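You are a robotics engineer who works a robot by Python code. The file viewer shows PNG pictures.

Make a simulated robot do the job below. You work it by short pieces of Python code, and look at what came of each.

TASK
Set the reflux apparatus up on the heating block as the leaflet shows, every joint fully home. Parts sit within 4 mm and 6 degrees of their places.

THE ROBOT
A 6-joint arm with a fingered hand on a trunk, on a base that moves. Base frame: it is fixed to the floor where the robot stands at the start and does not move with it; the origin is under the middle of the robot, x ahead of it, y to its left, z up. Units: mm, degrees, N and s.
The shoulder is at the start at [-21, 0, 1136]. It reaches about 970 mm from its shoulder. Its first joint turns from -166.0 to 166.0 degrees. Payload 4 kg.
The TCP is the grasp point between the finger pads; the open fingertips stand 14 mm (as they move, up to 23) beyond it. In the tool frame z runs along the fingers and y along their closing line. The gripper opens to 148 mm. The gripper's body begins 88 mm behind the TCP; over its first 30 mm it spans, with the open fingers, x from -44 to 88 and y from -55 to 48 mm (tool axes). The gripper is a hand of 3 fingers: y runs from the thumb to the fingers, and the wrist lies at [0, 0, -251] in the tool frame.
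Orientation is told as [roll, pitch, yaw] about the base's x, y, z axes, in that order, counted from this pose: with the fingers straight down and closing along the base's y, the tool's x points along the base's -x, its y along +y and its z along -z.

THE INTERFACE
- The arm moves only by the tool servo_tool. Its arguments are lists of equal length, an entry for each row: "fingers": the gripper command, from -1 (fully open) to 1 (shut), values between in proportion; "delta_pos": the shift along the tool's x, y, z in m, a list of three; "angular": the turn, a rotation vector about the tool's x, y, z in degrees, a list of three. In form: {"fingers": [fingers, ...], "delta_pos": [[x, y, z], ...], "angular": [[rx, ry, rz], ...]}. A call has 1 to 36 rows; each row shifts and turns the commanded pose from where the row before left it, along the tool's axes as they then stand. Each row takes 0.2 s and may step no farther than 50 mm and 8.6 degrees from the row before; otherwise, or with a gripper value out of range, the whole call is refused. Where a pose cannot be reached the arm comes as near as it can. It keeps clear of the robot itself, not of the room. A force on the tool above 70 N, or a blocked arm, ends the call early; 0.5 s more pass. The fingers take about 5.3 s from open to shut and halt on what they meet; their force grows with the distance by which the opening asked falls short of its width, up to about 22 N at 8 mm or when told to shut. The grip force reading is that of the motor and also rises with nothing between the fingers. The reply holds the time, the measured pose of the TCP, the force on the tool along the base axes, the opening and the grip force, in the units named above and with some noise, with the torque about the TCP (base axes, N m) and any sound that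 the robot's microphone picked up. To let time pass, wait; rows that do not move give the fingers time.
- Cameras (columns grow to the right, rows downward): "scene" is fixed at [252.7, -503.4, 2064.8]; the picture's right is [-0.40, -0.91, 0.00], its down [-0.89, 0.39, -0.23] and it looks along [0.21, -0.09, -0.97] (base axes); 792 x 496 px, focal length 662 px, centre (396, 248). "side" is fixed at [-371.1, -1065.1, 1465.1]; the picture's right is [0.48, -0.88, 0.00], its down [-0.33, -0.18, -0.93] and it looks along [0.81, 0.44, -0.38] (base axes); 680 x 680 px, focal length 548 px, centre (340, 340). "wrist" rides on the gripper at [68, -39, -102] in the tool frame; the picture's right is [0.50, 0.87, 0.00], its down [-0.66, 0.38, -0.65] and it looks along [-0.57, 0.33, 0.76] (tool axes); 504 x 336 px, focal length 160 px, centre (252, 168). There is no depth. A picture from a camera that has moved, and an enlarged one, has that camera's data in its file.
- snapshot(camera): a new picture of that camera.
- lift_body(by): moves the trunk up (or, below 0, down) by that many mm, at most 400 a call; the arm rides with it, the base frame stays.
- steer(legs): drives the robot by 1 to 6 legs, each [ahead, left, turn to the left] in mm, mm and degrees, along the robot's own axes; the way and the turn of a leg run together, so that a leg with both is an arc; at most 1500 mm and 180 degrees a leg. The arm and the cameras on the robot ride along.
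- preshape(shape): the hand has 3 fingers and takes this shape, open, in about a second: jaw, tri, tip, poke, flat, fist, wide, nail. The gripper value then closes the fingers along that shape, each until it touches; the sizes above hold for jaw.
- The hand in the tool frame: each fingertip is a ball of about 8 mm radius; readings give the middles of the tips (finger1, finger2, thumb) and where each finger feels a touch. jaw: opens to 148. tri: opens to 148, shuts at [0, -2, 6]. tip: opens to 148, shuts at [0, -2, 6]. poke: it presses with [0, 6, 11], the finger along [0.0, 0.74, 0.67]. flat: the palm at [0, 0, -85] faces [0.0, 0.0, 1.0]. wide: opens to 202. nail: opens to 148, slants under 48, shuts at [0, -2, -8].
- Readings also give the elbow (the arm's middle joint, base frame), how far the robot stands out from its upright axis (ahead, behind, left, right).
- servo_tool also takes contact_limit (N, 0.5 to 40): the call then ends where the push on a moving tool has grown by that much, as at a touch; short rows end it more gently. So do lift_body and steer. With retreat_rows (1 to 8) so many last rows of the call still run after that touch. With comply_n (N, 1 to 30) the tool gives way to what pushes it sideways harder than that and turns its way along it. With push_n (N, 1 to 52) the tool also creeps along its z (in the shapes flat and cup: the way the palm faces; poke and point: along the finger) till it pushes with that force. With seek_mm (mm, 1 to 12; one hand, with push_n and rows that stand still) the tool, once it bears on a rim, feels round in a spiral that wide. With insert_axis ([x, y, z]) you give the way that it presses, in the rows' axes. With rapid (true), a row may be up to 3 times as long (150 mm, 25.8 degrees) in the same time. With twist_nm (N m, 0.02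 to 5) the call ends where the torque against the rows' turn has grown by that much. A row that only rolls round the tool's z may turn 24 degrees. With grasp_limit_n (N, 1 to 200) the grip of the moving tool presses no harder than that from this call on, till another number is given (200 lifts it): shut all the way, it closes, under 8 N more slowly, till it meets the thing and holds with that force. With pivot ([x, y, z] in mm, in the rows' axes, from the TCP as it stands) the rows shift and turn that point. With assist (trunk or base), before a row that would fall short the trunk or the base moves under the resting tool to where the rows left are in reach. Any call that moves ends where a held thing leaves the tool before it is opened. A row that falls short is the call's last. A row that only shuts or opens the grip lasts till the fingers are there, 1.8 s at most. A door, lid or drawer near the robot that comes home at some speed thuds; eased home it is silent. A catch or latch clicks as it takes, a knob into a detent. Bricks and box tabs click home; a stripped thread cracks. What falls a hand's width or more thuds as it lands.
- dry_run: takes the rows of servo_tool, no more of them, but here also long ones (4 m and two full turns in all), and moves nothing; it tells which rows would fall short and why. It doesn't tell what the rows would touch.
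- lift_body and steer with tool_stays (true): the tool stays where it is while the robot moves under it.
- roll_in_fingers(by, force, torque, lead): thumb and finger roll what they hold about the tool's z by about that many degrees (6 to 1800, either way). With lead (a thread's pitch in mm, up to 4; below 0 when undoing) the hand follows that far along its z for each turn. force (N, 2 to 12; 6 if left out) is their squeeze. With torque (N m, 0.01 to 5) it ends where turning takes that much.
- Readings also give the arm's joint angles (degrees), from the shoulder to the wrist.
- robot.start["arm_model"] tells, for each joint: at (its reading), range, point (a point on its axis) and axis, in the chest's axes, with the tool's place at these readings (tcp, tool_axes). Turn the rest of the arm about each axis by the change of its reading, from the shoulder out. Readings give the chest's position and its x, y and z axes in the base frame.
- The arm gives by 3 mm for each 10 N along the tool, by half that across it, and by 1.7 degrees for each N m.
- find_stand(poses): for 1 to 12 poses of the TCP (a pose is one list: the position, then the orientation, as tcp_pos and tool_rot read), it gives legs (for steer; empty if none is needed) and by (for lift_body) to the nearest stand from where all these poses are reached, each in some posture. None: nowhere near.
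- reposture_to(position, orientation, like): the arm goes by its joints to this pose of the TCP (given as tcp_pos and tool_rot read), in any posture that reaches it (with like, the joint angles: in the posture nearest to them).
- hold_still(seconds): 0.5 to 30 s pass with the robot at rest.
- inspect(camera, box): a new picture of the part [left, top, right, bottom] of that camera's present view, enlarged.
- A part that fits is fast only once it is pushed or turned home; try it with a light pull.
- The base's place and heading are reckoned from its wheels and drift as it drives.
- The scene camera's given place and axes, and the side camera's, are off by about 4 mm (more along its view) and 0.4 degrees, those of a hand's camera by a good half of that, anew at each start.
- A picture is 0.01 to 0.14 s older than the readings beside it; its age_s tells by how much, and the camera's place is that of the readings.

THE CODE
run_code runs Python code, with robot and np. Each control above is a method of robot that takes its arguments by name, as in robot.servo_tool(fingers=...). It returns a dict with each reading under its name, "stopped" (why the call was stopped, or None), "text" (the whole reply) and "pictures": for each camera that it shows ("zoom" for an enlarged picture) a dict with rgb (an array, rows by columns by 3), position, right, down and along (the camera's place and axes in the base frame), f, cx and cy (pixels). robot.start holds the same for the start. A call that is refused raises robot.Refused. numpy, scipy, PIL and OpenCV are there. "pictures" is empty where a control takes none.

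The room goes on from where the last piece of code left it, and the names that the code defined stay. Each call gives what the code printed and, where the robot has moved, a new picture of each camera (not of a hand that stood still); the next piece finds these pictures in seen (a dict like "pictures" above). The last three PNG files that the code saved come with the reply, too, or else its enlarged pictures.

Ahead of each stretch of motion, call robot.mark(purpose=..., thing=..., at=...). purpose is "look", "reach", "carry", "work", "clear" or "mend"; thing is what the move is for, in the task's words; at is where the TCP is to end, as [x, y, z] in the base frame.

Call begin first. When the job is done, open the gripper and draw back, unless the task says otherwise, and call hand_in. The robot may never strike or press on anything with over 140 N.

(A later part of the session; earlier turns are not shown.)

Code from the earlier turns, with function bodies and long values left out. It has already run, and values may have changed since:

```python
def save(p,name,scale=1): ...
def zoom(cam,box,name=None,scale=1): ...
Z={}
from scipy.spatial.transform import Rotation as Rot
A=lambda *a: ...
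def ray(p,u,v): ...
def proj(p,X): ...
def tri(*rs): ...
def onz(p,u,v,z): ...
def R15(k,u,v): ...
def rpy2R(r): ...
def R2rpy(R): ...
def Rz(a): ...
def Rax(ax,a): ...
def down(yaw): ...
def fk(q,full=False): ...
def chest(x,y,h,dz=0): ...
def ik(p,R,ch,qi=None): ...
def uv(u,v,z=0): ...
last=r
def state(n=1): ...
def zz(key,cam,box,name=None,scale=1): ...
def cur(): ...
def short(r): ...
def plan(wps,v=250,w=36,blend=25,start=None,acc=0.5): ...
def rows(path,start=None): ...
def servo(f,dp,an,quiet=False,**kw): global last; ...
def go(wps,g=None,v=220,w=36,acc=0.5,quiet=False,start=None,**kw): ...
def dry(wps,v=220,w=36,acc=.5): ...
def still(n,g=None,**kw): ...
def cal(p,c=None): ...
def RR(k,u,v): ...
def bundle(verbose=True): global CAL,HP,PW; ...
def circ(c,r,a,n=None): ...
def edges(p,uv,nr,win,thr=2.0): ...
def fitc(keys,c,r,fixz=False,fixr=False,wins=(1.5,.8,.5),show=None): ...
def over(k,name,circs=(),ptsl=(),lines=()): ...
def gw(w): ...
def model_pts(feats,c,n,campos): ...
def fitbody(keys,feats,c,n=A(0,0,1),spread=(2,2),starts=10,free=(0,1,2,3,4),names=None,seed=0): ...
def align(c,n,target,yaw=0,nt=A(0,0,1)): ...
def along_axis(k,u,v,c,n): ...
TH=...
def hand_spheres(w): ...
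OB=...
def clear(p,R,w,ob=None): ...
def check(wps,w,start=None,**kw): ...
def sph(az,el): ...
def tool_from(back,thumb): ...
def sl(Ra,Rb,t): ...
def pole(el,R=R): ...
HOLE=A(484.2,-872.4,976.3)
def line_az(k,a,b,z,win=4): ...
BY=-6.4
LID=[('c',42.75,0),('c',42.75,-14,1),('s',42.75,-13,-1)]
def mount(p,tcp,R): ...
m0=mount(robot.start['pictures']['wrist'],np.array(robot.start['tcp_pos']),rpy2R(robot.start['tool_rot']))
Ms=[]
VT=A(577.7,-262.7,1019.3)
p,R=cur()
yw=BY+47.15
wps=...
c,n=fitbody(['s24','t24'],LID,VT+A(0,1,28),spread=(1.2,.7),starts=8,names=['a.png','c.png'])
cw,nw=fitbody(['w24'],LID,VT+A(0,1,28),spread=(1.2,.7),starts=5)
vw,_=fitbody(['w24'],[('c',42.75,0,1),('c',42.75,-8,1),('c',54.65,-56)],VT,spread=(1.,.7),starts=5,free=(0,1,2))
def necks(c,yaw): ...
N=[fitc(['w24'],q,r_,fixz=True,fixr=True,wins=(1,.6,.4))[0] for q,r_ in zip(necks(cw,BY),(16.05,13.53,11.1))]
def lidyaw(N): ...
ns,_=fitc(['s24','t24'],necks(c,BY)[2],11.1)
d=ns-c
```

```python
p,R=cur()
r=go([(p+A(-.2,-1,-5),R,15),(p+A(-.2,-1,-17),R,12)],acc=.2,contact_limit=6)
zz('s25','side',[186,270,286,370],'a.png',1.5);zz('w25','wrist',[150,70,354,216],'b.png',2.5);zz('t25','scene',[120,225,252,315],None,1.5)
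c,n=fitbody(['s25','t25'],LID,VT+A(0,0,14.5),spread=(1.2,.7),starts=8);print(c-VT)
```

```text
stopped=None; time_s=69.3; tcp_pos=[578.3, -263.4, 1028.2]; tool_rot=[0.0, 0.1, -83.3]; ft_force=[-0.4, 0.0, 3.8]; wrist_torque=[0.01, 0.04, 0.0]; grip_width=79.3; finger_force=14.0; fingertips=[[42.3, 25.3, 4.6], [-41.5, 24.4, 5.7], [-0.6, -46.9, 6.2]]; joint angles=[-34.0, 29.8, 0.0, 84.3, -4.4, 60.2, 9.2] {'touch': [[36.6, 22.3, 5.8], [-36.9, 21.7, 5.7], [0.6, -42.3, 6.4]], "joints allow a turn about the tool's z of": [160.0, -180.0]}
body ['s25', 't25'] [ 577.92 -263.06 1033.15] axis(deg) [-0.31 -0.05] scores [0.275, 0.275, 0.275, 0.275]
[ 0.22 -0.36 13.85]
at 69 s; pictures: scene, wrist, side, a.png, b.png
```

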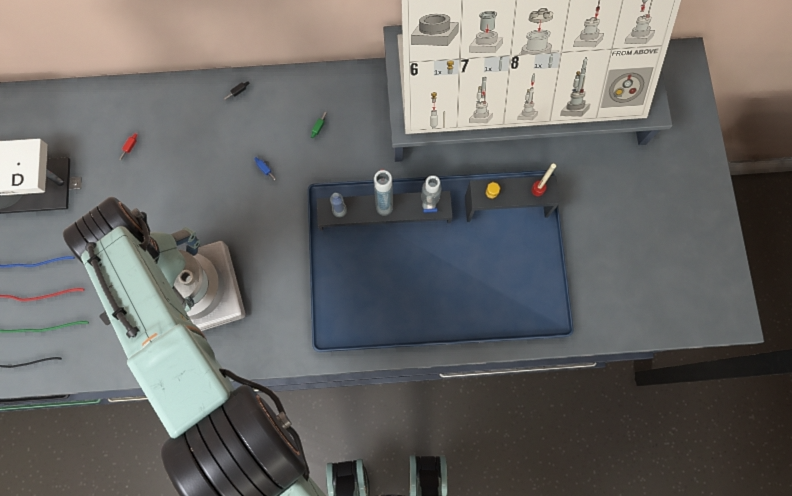

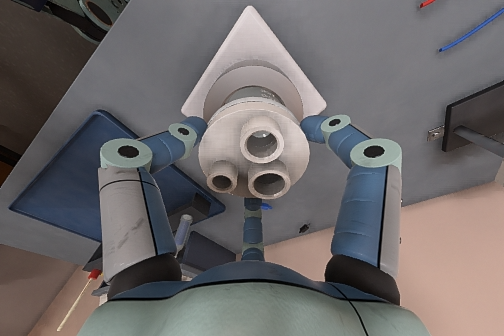

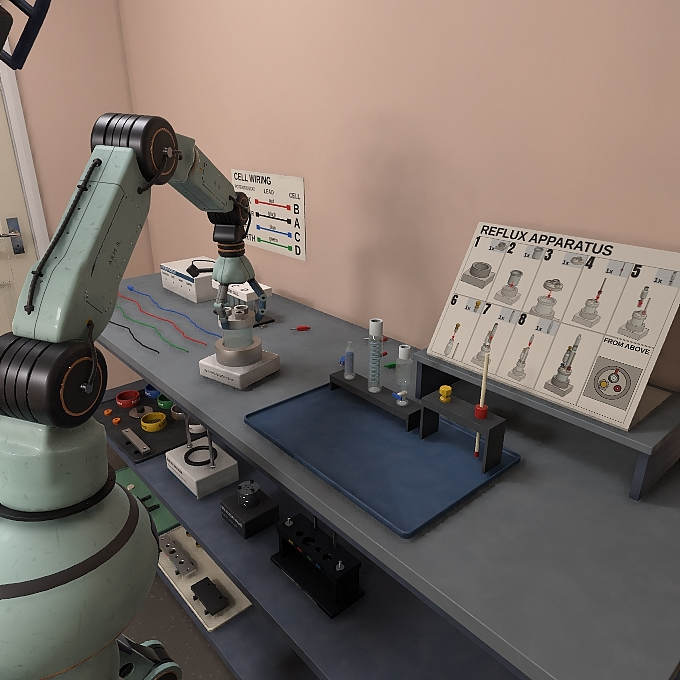

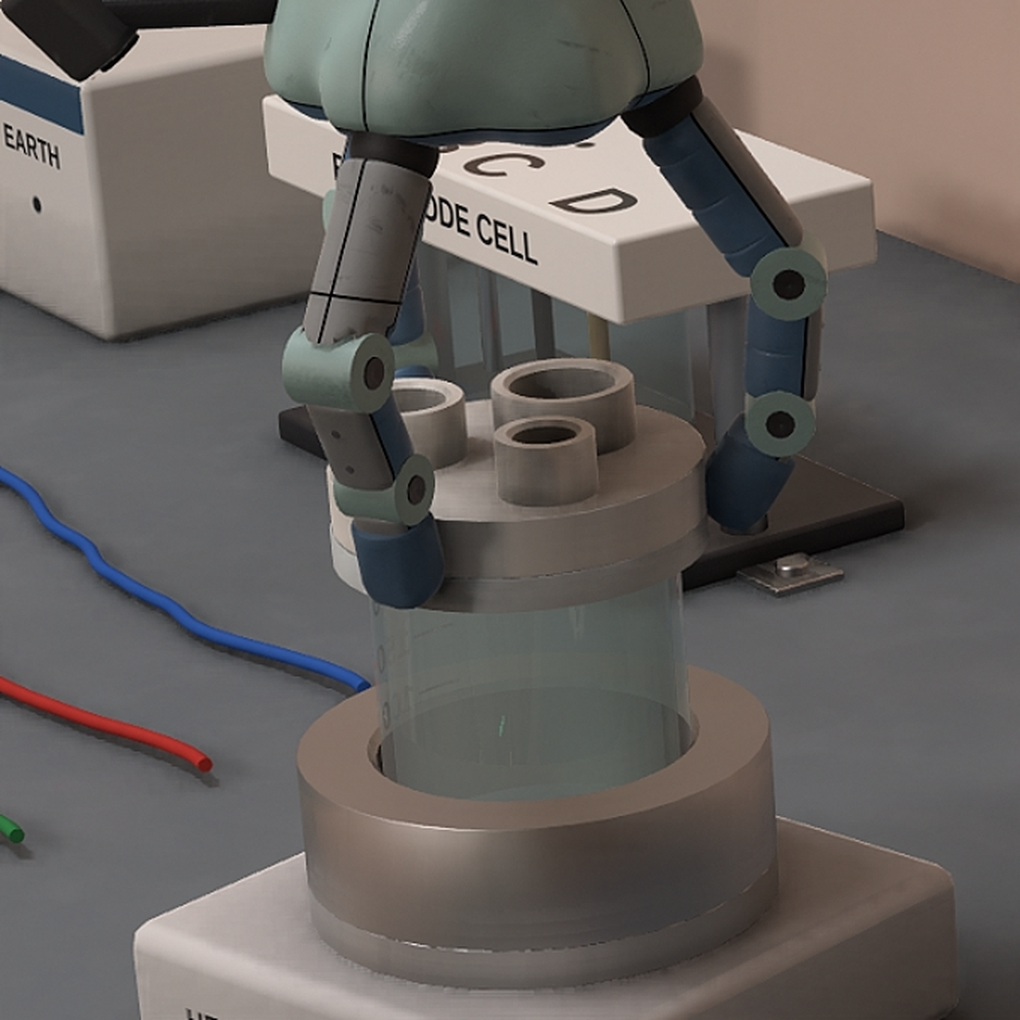

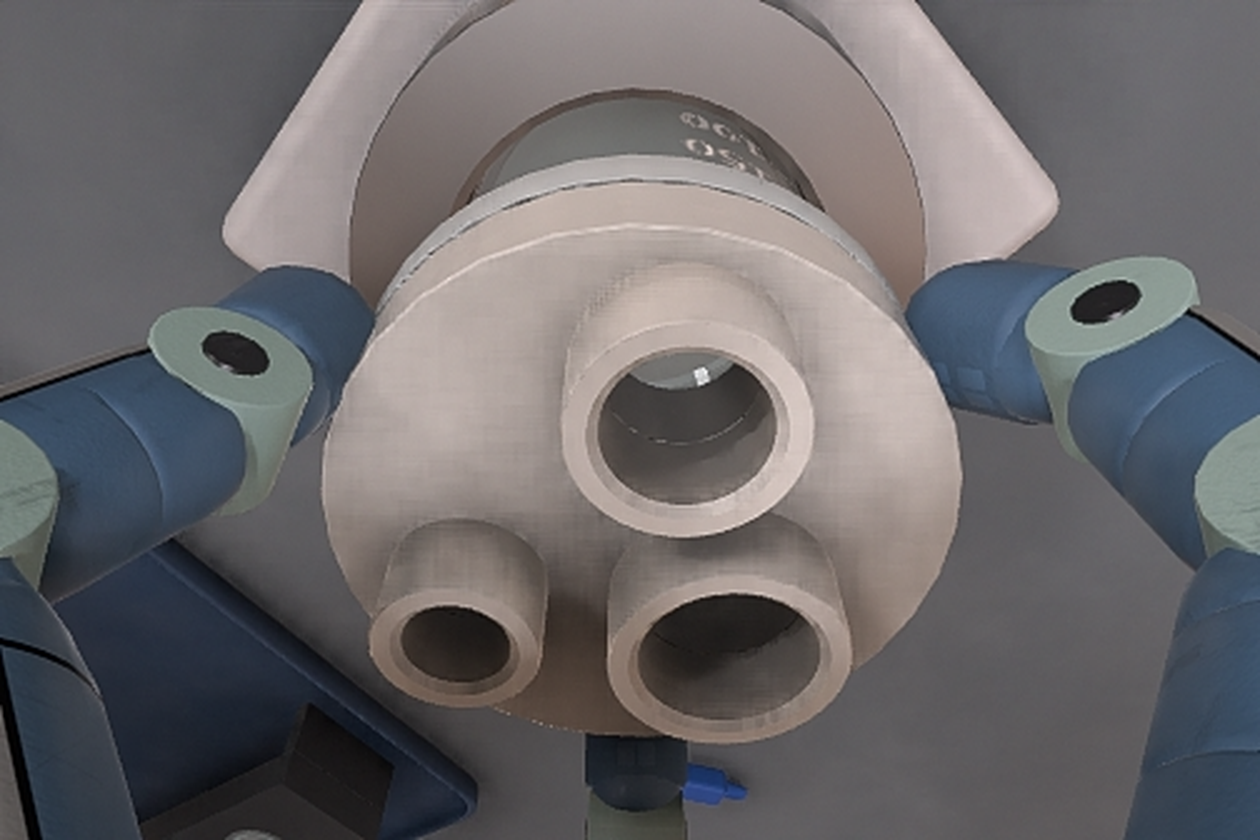

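```python
zz('s26','side',[425,345,545,465],None,1.5);zz('t26','scene',[480,140,612,223],'c.png',1.5)
ct_,nt_=fitbody(['s26','t26'],TH,HOLE,spread=(1,1),starts=6)
OB['vessel']=((577.7,-262.7),43,1033.3);OB['necks']=((577.7,-262.7),38,1048);OB.pop('lid');OB.pop('neckM')
p,R=cur()
robot.mark(purpose='clear',thing='three-neck lid',at=(p+A(0,0,50)).tolist())
r=still(1,gw(102))
assert r['grip_width']>95
p,R=cur();Rt=down(-145);PINCH=A(0.3,-1,5.5);pg=ct_+50*nt_-Rt@PINCH
wps=[(p+A(0,0,55),None,100),(A(520,-480,1125),sl(R,Rt,.4)),(pg+A(-12,50,100),Rt),(pg+A(0,0,96),Rt,100)]
check(wps,lambda i:max(30,102-max(0,i-4)*5.6));dry(wps)
```

```text
body ['s26', 't26'] [ 484.46 -871.97  975.92] axis(deg) [-0.09  0.01] scores [0.468, 0.468, 0.468, 0.468]
stopped=None; time_s=71.3; tcp_pos=[578.3, -263.4, 1028.4]; tool_rot=[-0.1, 0.1, -83.3]; ft_force=[-1.0, -0.3, -0.4]; wrist_torque=[0.03, 0.02, 0.0]; grip_width=98.9; finger_force=0.0; fingertips=[[51.5, 29.2, 6.4], [-51.4, 29.2, 5.7], [0.0, -58.8, 7.3]]; joint angles=[-34.1, 29.7, 0.0, 84.3, -4.4, 60.3, 9.2] {'mean force': [-0.1, 0.09, 0.21], "joints allow a turn about the tool's z of": [160.0, -180.0]}
20 rows; q end [27.7  47.68  0.   33.58  3.25 92.55  7.44] max step [5.77 4.8  0.   8.29 0.74 3.65 0.88]
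{'vessel': (7, 'finger', 0), 'ring': (55, 'finger', 0), 'base': (95, 'finger', 0), 'dry': (112, 'finger', 10), 'cond': (38, 'finger', 11), 'fun': (66, 'finger', 13), 'stop': (114, 'finger', 15), 'tray': (131, 'finger', 0), 'therm': (18, 'finger', 17), 'rack1': (188, 'finger', 11), 'rack1b': (188, 'finger', 12), 'necks': (12, 'finger', 0)}
21 every row is in reach
fingertips at the last pose, as now bent (base frame): [[544.0, -867.0, 1118.0], [461.0, -926.0, 1118.0], [451.0, -824.0, 1118.0]]
at 71 s; pictures: scene, wrist, side, c.png
```

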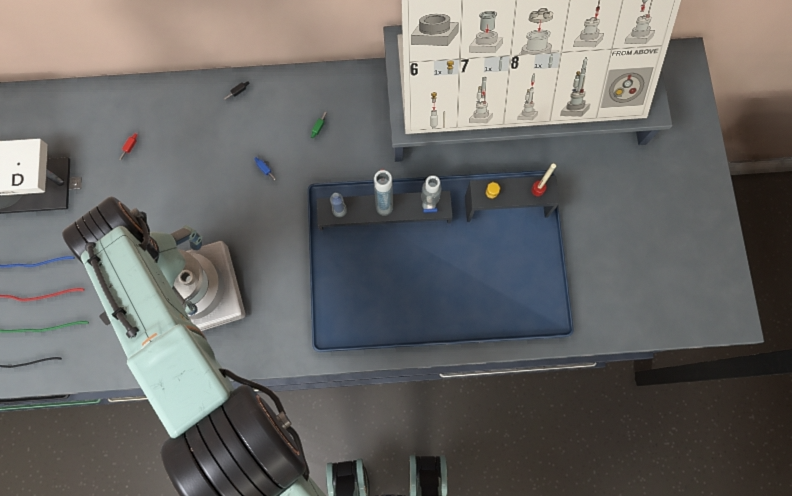

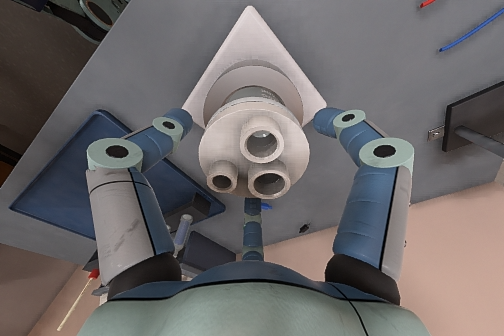

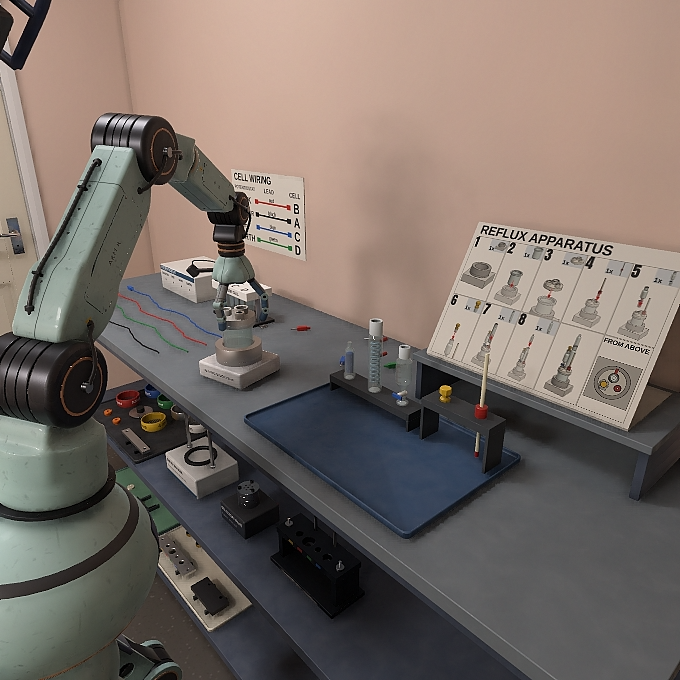

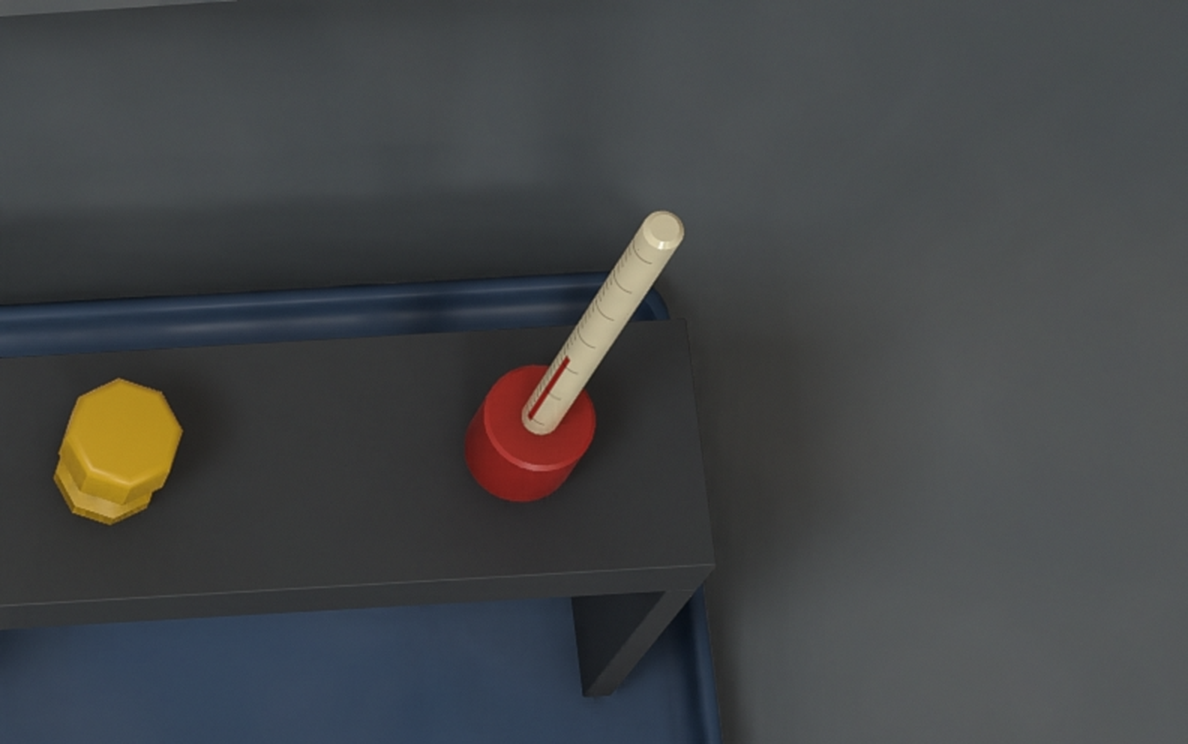

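```python
p,R=cur();Rt=down(-155);pg=ct_+50*nt_-Rt@PINCH
wps=[(p+A(0,0,55),None,100),(A(515,-480,1122),sl(R,Rt,.4)),(pg+A(-22,55,96),Rt),(pg+A(0,0,80),Rt,110),(pg,Rt,70)]
check(wps,lambda i:max(30,102-max(0,i-4)*5.6))
robot.mark(purpose='reach',thing='thermometer',at=pg.tolist())
r=go(wps,g=lambda i,n,q: gw(102) if i<4 else (gw(30) if i<n-4 else gw(22)))
zz('s27','side',[425,345,545,465],'a.png',1.5);zz('w27','wrist',[170,90,334,236],'b.png',2.5)
p,R=cur();print(R.T@(ct_+50*nt_-p))
c,n=fitbody(['w27'],TH[:2]+TH[4:7],ct_,spread=(1,1),starts=6,free=(0,1,2));print(R.T@(c+50*n-p))
```

```text
26 rows; q end [27.23 47.29  0.   50.2   3.28 76.33 16.98] max step [5.85 4.71 0.   7.69 0.76 3.11 1.66]
{'vessel': (7, 'finger', 0), 'ring': (55, 'finger', 0), 'base': (95, 'finger', 0), 'dry': (112, 'finger', 9), 'cond': (39, 'finger', 11), 'fun': (64, 'finger', 12), 'stop': (50, 'finger', 25), 'tray': (130, 'finger', 25), 'therm': (-7, 'palm', 25), 'rack1': (185, 'finger', 11), 'rack1b': (185, 'finger', 12), 'necks': (12, 'finger', 0)}
stopped=None; time_s=77.1; tcp_pos=[486.8, -872.9, 1027.5]; tool_rot=[-0.1, 0.1, -154.7]; ft_force=[0.1, 0.8, -0.3]; wrist_torque=[0.02, -0.02, 0.03]; grip_width=20.2; finger_force=0.0; fingertips=[[16.0, 9.8, 6.1], [-16.3, 9.0, 5.6], [0.4, -19.5, 6.3]]; joint angles=[27.1, 47.5, 0.0, 50.5, 3.3, 75.9, 16.9] {"joints allow a turn about the tool's z of": [150.0, -190.0]}
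[-1.79 -1.88  1.58]
body ['w27'] [ 486.05 -871.1   975.21] axis(deg) [0. 0.] scores [0.526, 0.526, 0.526, 0.524]
[ 0.08 -1.94  2.29]
at 77 s; pictures: scene, wrist, side, a.png, b.png
```

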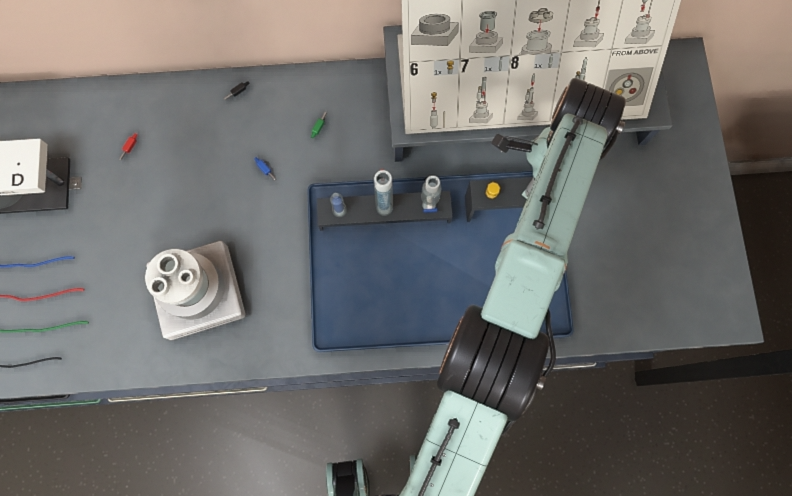

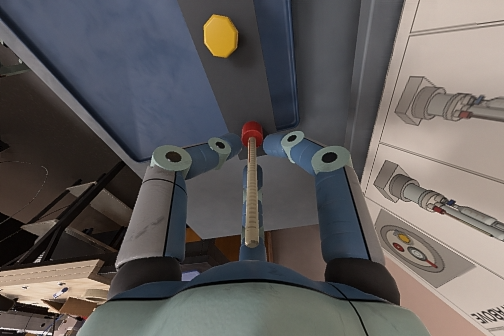

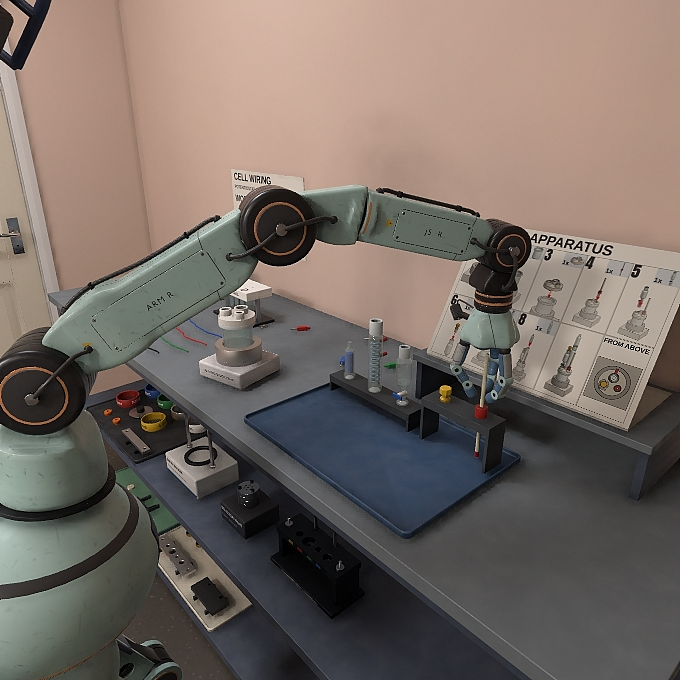

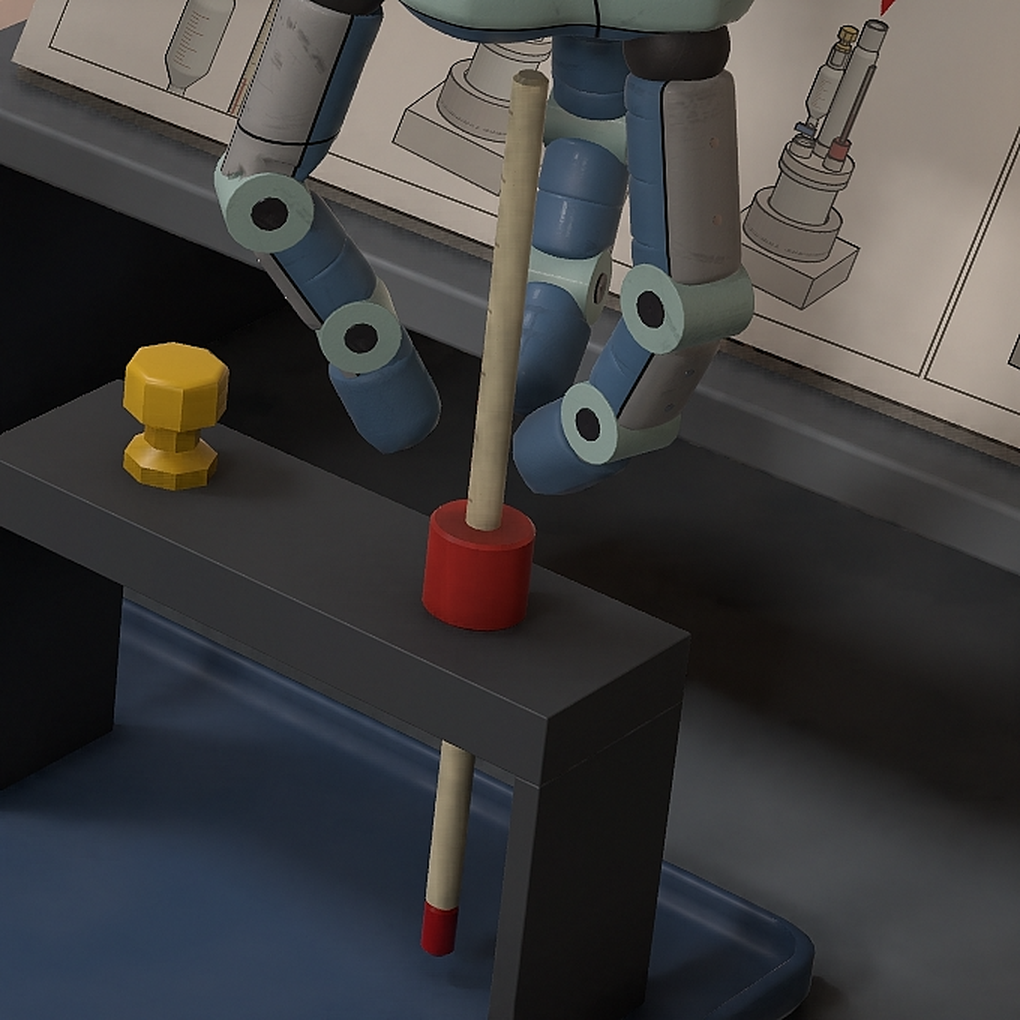

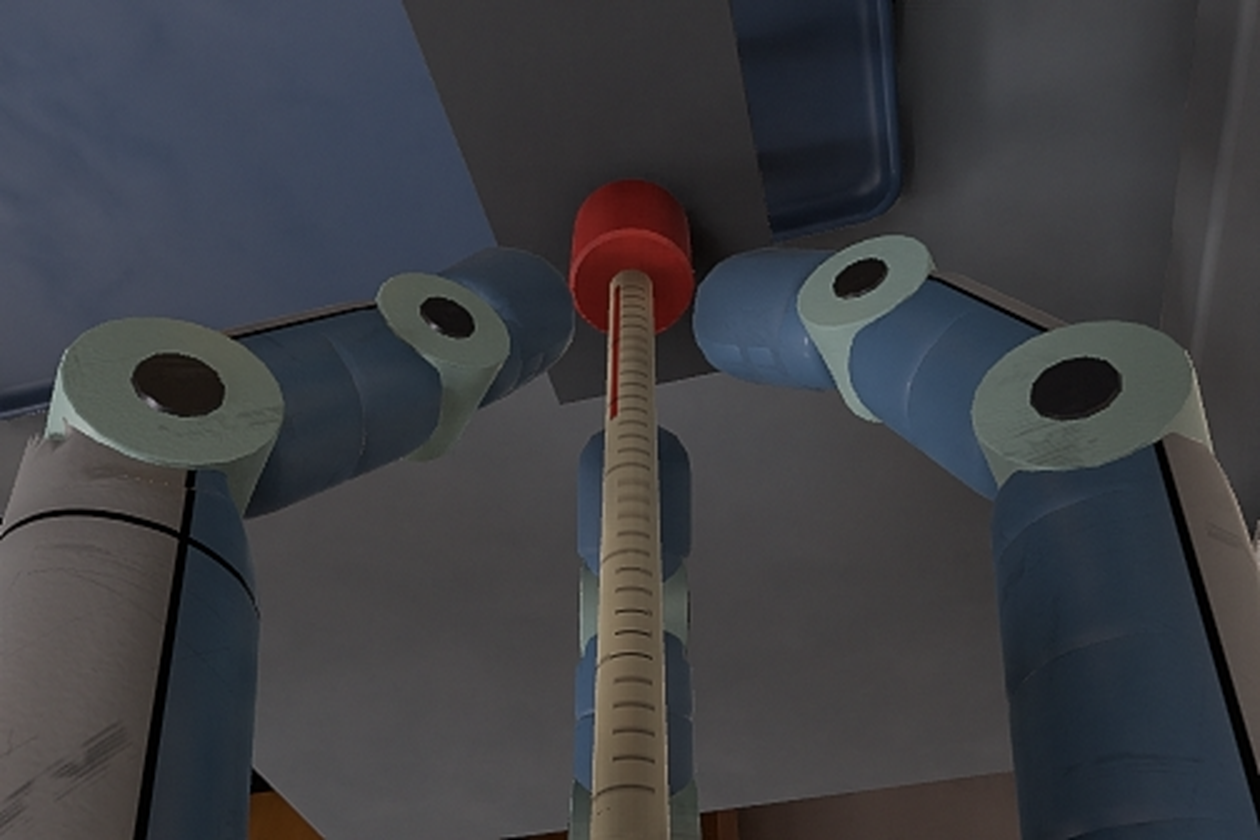

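```python
zz('s28','side',[186,270,286,370],'b.png',1.5);zz('t28','scene',[112,235,244,318],'c.png',1.5)
LC,_=fitc(['s28','t28'],VT+A(0,0,14),42.75)
NB,NM,NS=[fitc(['s28','t28'],q,r_)[0] for q,r_ in zip(necks(LC,BY),(16.05,13.53,11.1))];print('lid yaw',lidyaw([NB,NM,NS]))
r=still(4,1,grasp_limit_n=9)
zz('s29','side',[425,345,545,465],'a.png',1.5);zz('w29','wrist',[170,90,334,236],None,2.5)
c,n=fitbody(['s29','w29'],TH,ct_,spread=(1,1),starts=6)
```

```text
circle ['s28', 't28'] [ 578.11 -262.98 1033.09   42.76] med res 0.08 n 225
circle ['s28', 't28'] [ 594.   -264.79 1047.26   16.04] med res 0.07 n 238
circle ['s28', 't28'] [ 567.06 -240.24 1047.29   13.54] med res 0.07 n 226
circle ['s28', 't28'] [ 563.25 -283.96 1047.28   11.08] med res 0.07 n 237
lid yaw -6.363952600792256
stopped=None; time_s=78.9; tcp_pos=[486.7, -873.0, 1027.4]; tool_rot=[-0.1, 0.0, -154.7]; ft_force=[0.1, 0.1, 0.7]; wrist_torque=[0.03, 0.02, -0.04]; grip_width=2.0; finger_force=9.6; fingertips=[[7.2, 3.9, 6.1], [-8.4, 4.7, 5.7], [0.1, -7.0, 4.5]]; joint angles=[27.1, 47.5, 0.0, 50.5, 3.3, 75.9, 16.9] {'mean force': [0.06, 0.17, 0.37], 'touch': [[1.9, 2.7, 5.5], [-4.4, 4.5, 5.3], [-1.3, -0.6, 6.4]], "joints allow a turn about the tool's z of": [150.0, -190.0]}
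body ['s29', 'w29'] [ 486.18 -872.13  976.38] axis(deg) [ 0.67 -1.99] scores [0.315, 0.314, 0.305, 0.152]
at 79 s; pictures: scene, wrist, side, b.png, c.png, a.png
```

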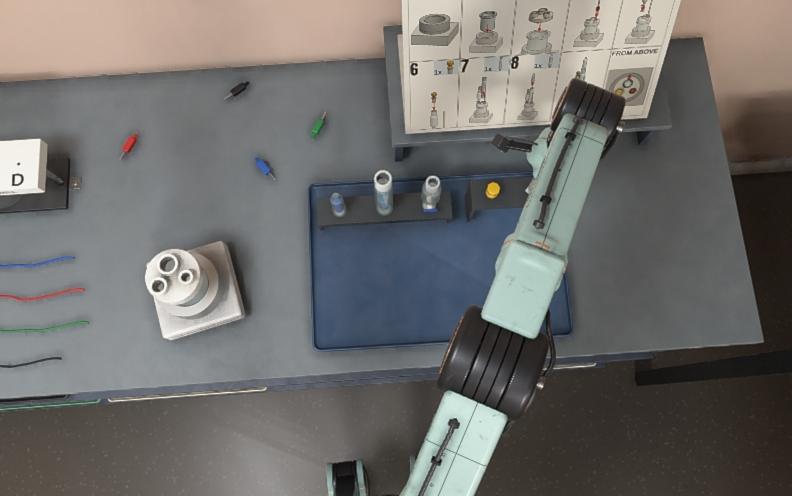

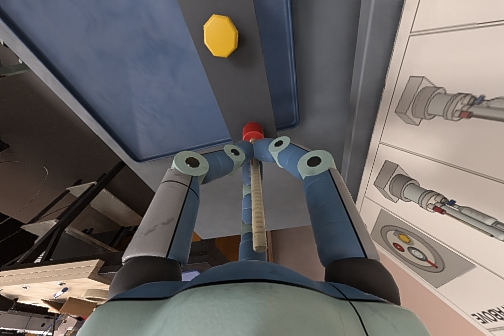

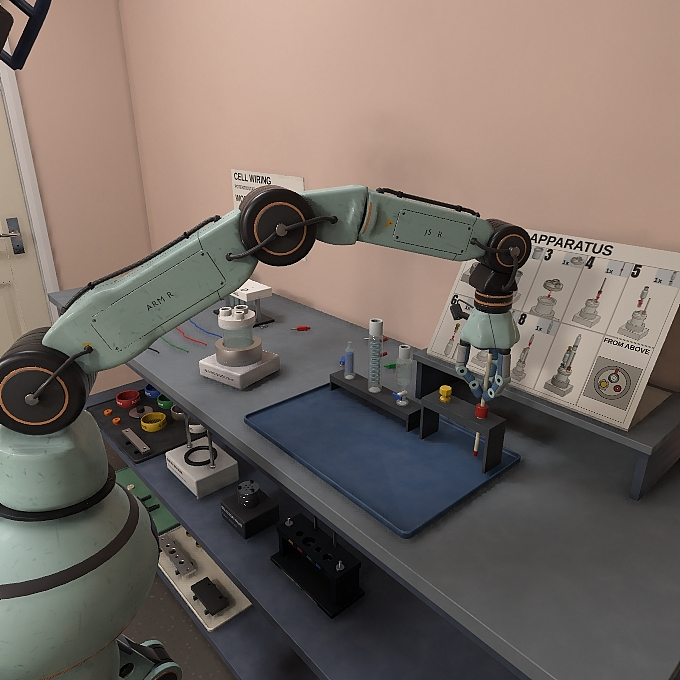

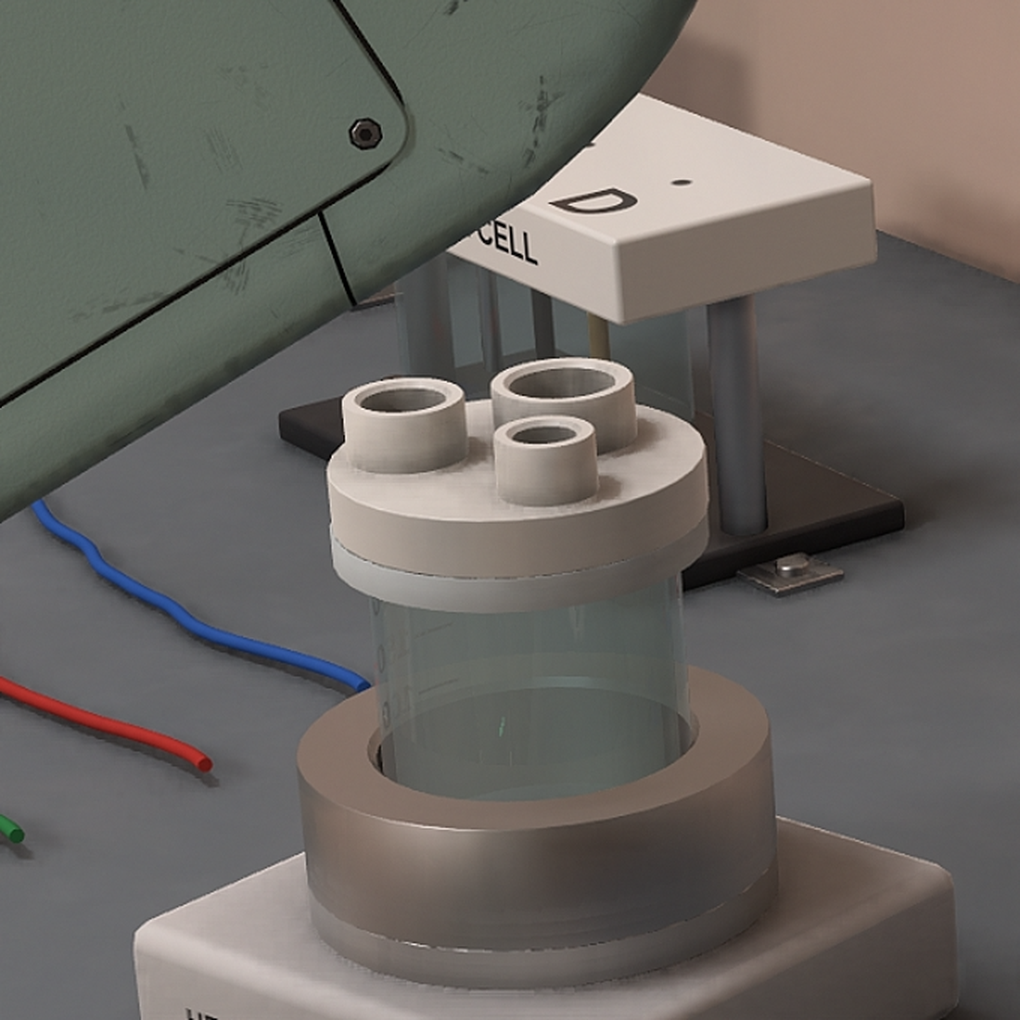

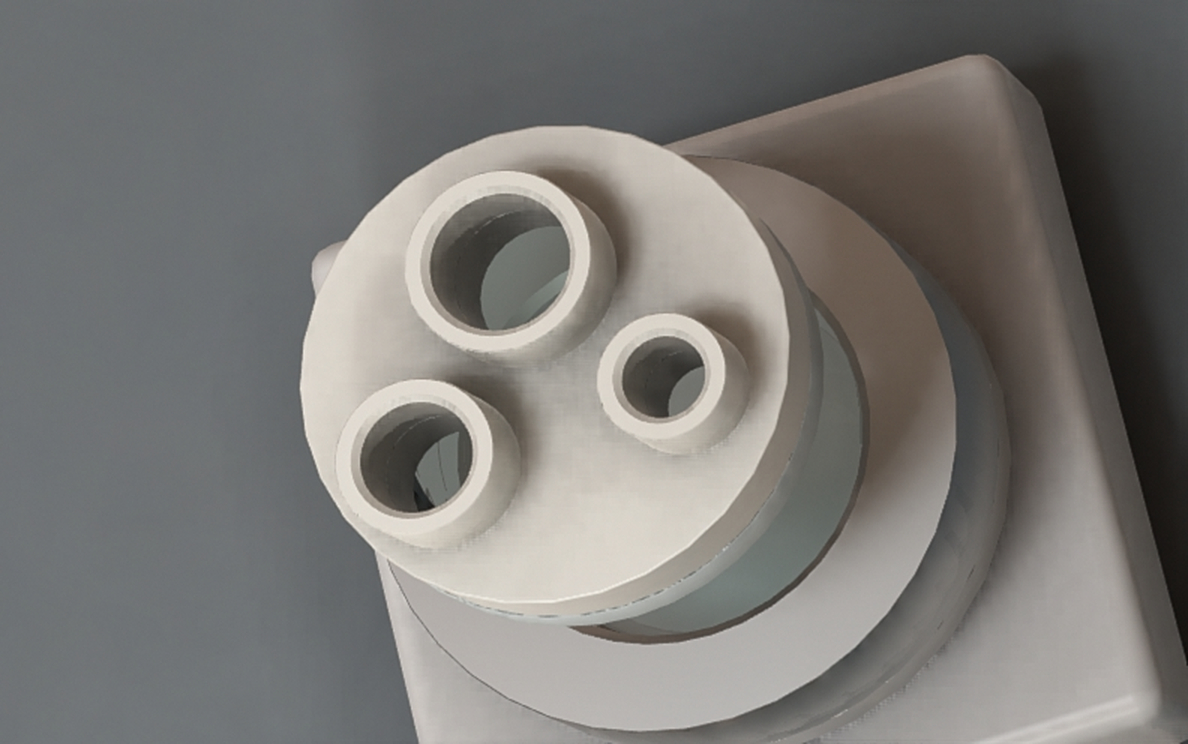

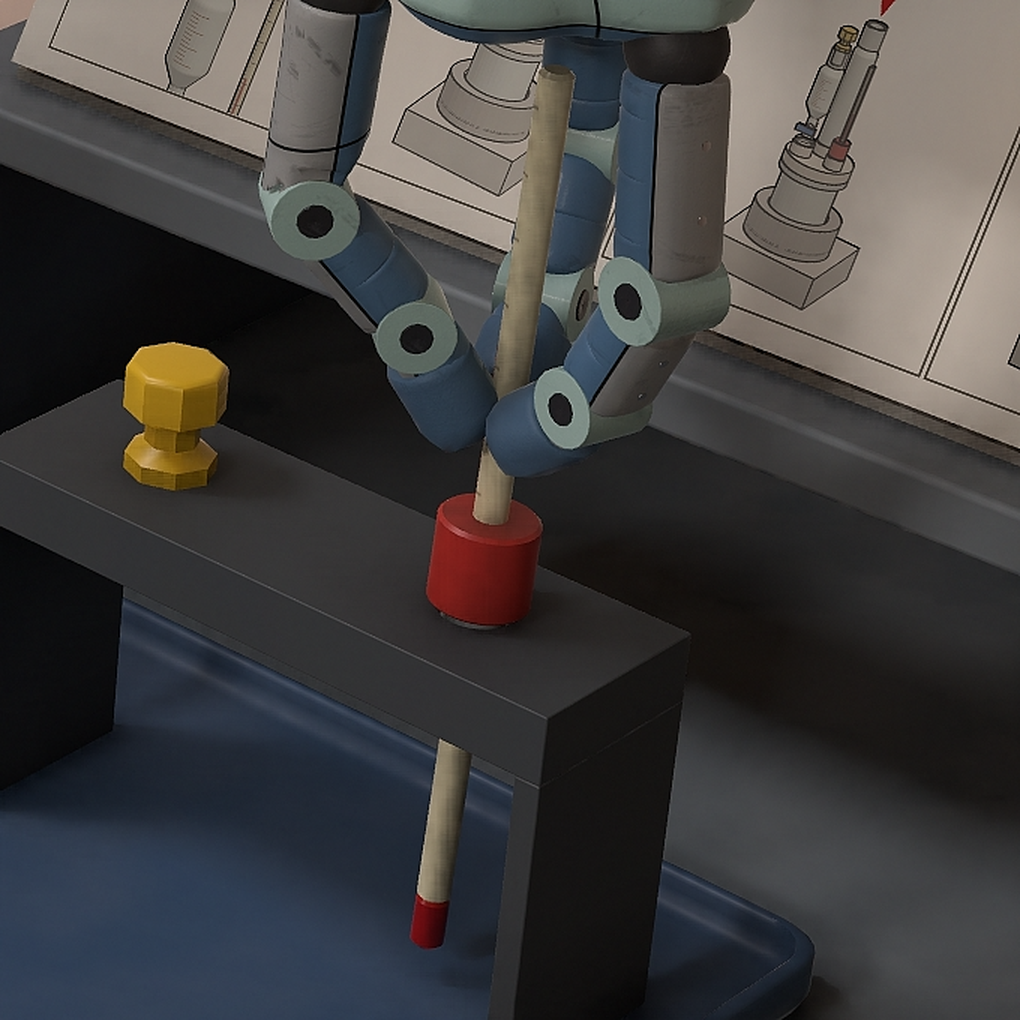

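```python
p,R=cur();pin=c+45*n;print(R.T@(pin-p))
robot.mark(purpose='carry',thing='thermometer',at=(NS+A(0,0,51)).tolist())
r=go([(p+A(-.8,.8,4),R,15),(p+A(-.6,.3,24),R,24)],acc=.2,contact_limit=4)
if not r['stopped']:
    p,R=cur();pin=p+R@A(0,1,6);up=A(0,0,1);yw=75
    wps=[(p+A(0,-1,72),R,70),align(pin,up,A(450,-810,1150),yw*.2),align(pin,up,A(520,-480,1200),yw*.8),align(pin,up,NS+A(-6,-25,127+22),yw),(*align(pin,up,NS+A(0,0,127+11),yw),80)]
    check(wps,7)
    r=go(wps,v=190,acc=.6)
    zz('s30','side',[180,200,320,340],'a.png',1.5);zz('w30','wrist',[170,50,334,180],'b.png',2.5);zz('t30','scene',[112,225,244,315],'c.png',1.5)
    c,n=fitbody(['s30','w30','t30'],TH,NS+A(0,0,93),spread=(2.5,2),starts=12);print(c-82*n-NS)
    fitc(['w30'],NM,13.53,fixz=True,fixr=True,wins=(2,1,.5));print(NM)
```

```text
[-0.29  0.65  6.05]
stopped=None; time_s=80.6; tcp_pos=[484.9, -872.9, 1051.2]; tool_rot=[0.0, 0.1, -154.7]; ft_force=[-0.6, 0.6, -0.3]; wrist_torque=[0.01, 0.01, 0.01]; grip_width=2.2; finger_force=9.3; fingertips=[[7.2, 3.9, 6.1], [-8.4, 4.7, 5.7], [0.1, -7.0, 4.5]]; joint angles=[27.3, 46.5, 0.0, 48.6, 3.3, 78.8, 16.9] {'touch': [[1.5, 3.9, 6.2], [-3.7, 4.5, 5.2], [-1.2, -0.7, 5.6]], "joints allow a turn about the tool's z of": [150.0, -190.0]}
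22 rows; q end [-33.4   20.43   0.    71.88  -3.76  81.87   3.26] max step [ 6.11  6.99  0.   10.24  0.75  3.29  5.44]
{'vessel': (143, 'finger', 21), 'ring': (214, 'finger', 21), 'base': (254, 'finger', 21), 'dry': (187, 'finger', 12), 'cond': (105, 'finger', 11), 'fun': (118, 'finger', 10), 'stop': (68, 'finger', 0), 'tray': (152, 'finger', 0), 'therm': (-2, 'finger', 1), 'rack1': (247, 'finger', 11), 'rack1b': (219, 'finger', 0), 'necks': (129, 'finger', 21)}
stopped=None; time_s=86.1; tcp_pos=[563.7, -284.2, 1191.5]; tool_rot=[-0.4, 0.2, -80.1]; ft_force=[0.6, 0.4, 0.0]; wrist_torque=[-0.01, 0.03, -0.02]; grip_width=0.7; finger_force=9.1; fingertips=[[7.6, 5.2, 5.4], [-9.5, 5.2, 5.6], [0.1, -5.8, 6.2]]; joint angles=[-33.4, 20.9, 0.0, 71.2, -3.7, 82.4, 3.5] {'touch': [[1.8, 3.5, 6.2], [-3.9, 3.8, 6.5], [-0.9, -1.4, 5.6]], "joints allow a turn about the tool's z of": [160.0, -170.0]}
body ['s30', 'w30', 't30'] [ 565.51 -284.63 1139.28] axis(deg) [1.33 0.49] scores [0.336, 0.336, 0.336, 0.336]
[ 0.36 -1.38 10.03]
circle ['w30'] [ 567.22 -239.36 1047.29   13.53] med res 0.11 n 118
[ 567.06 -240.24 1047.29]
at 86 s; pictures: scene, wrist, side, a.png, b.png, c.png
```

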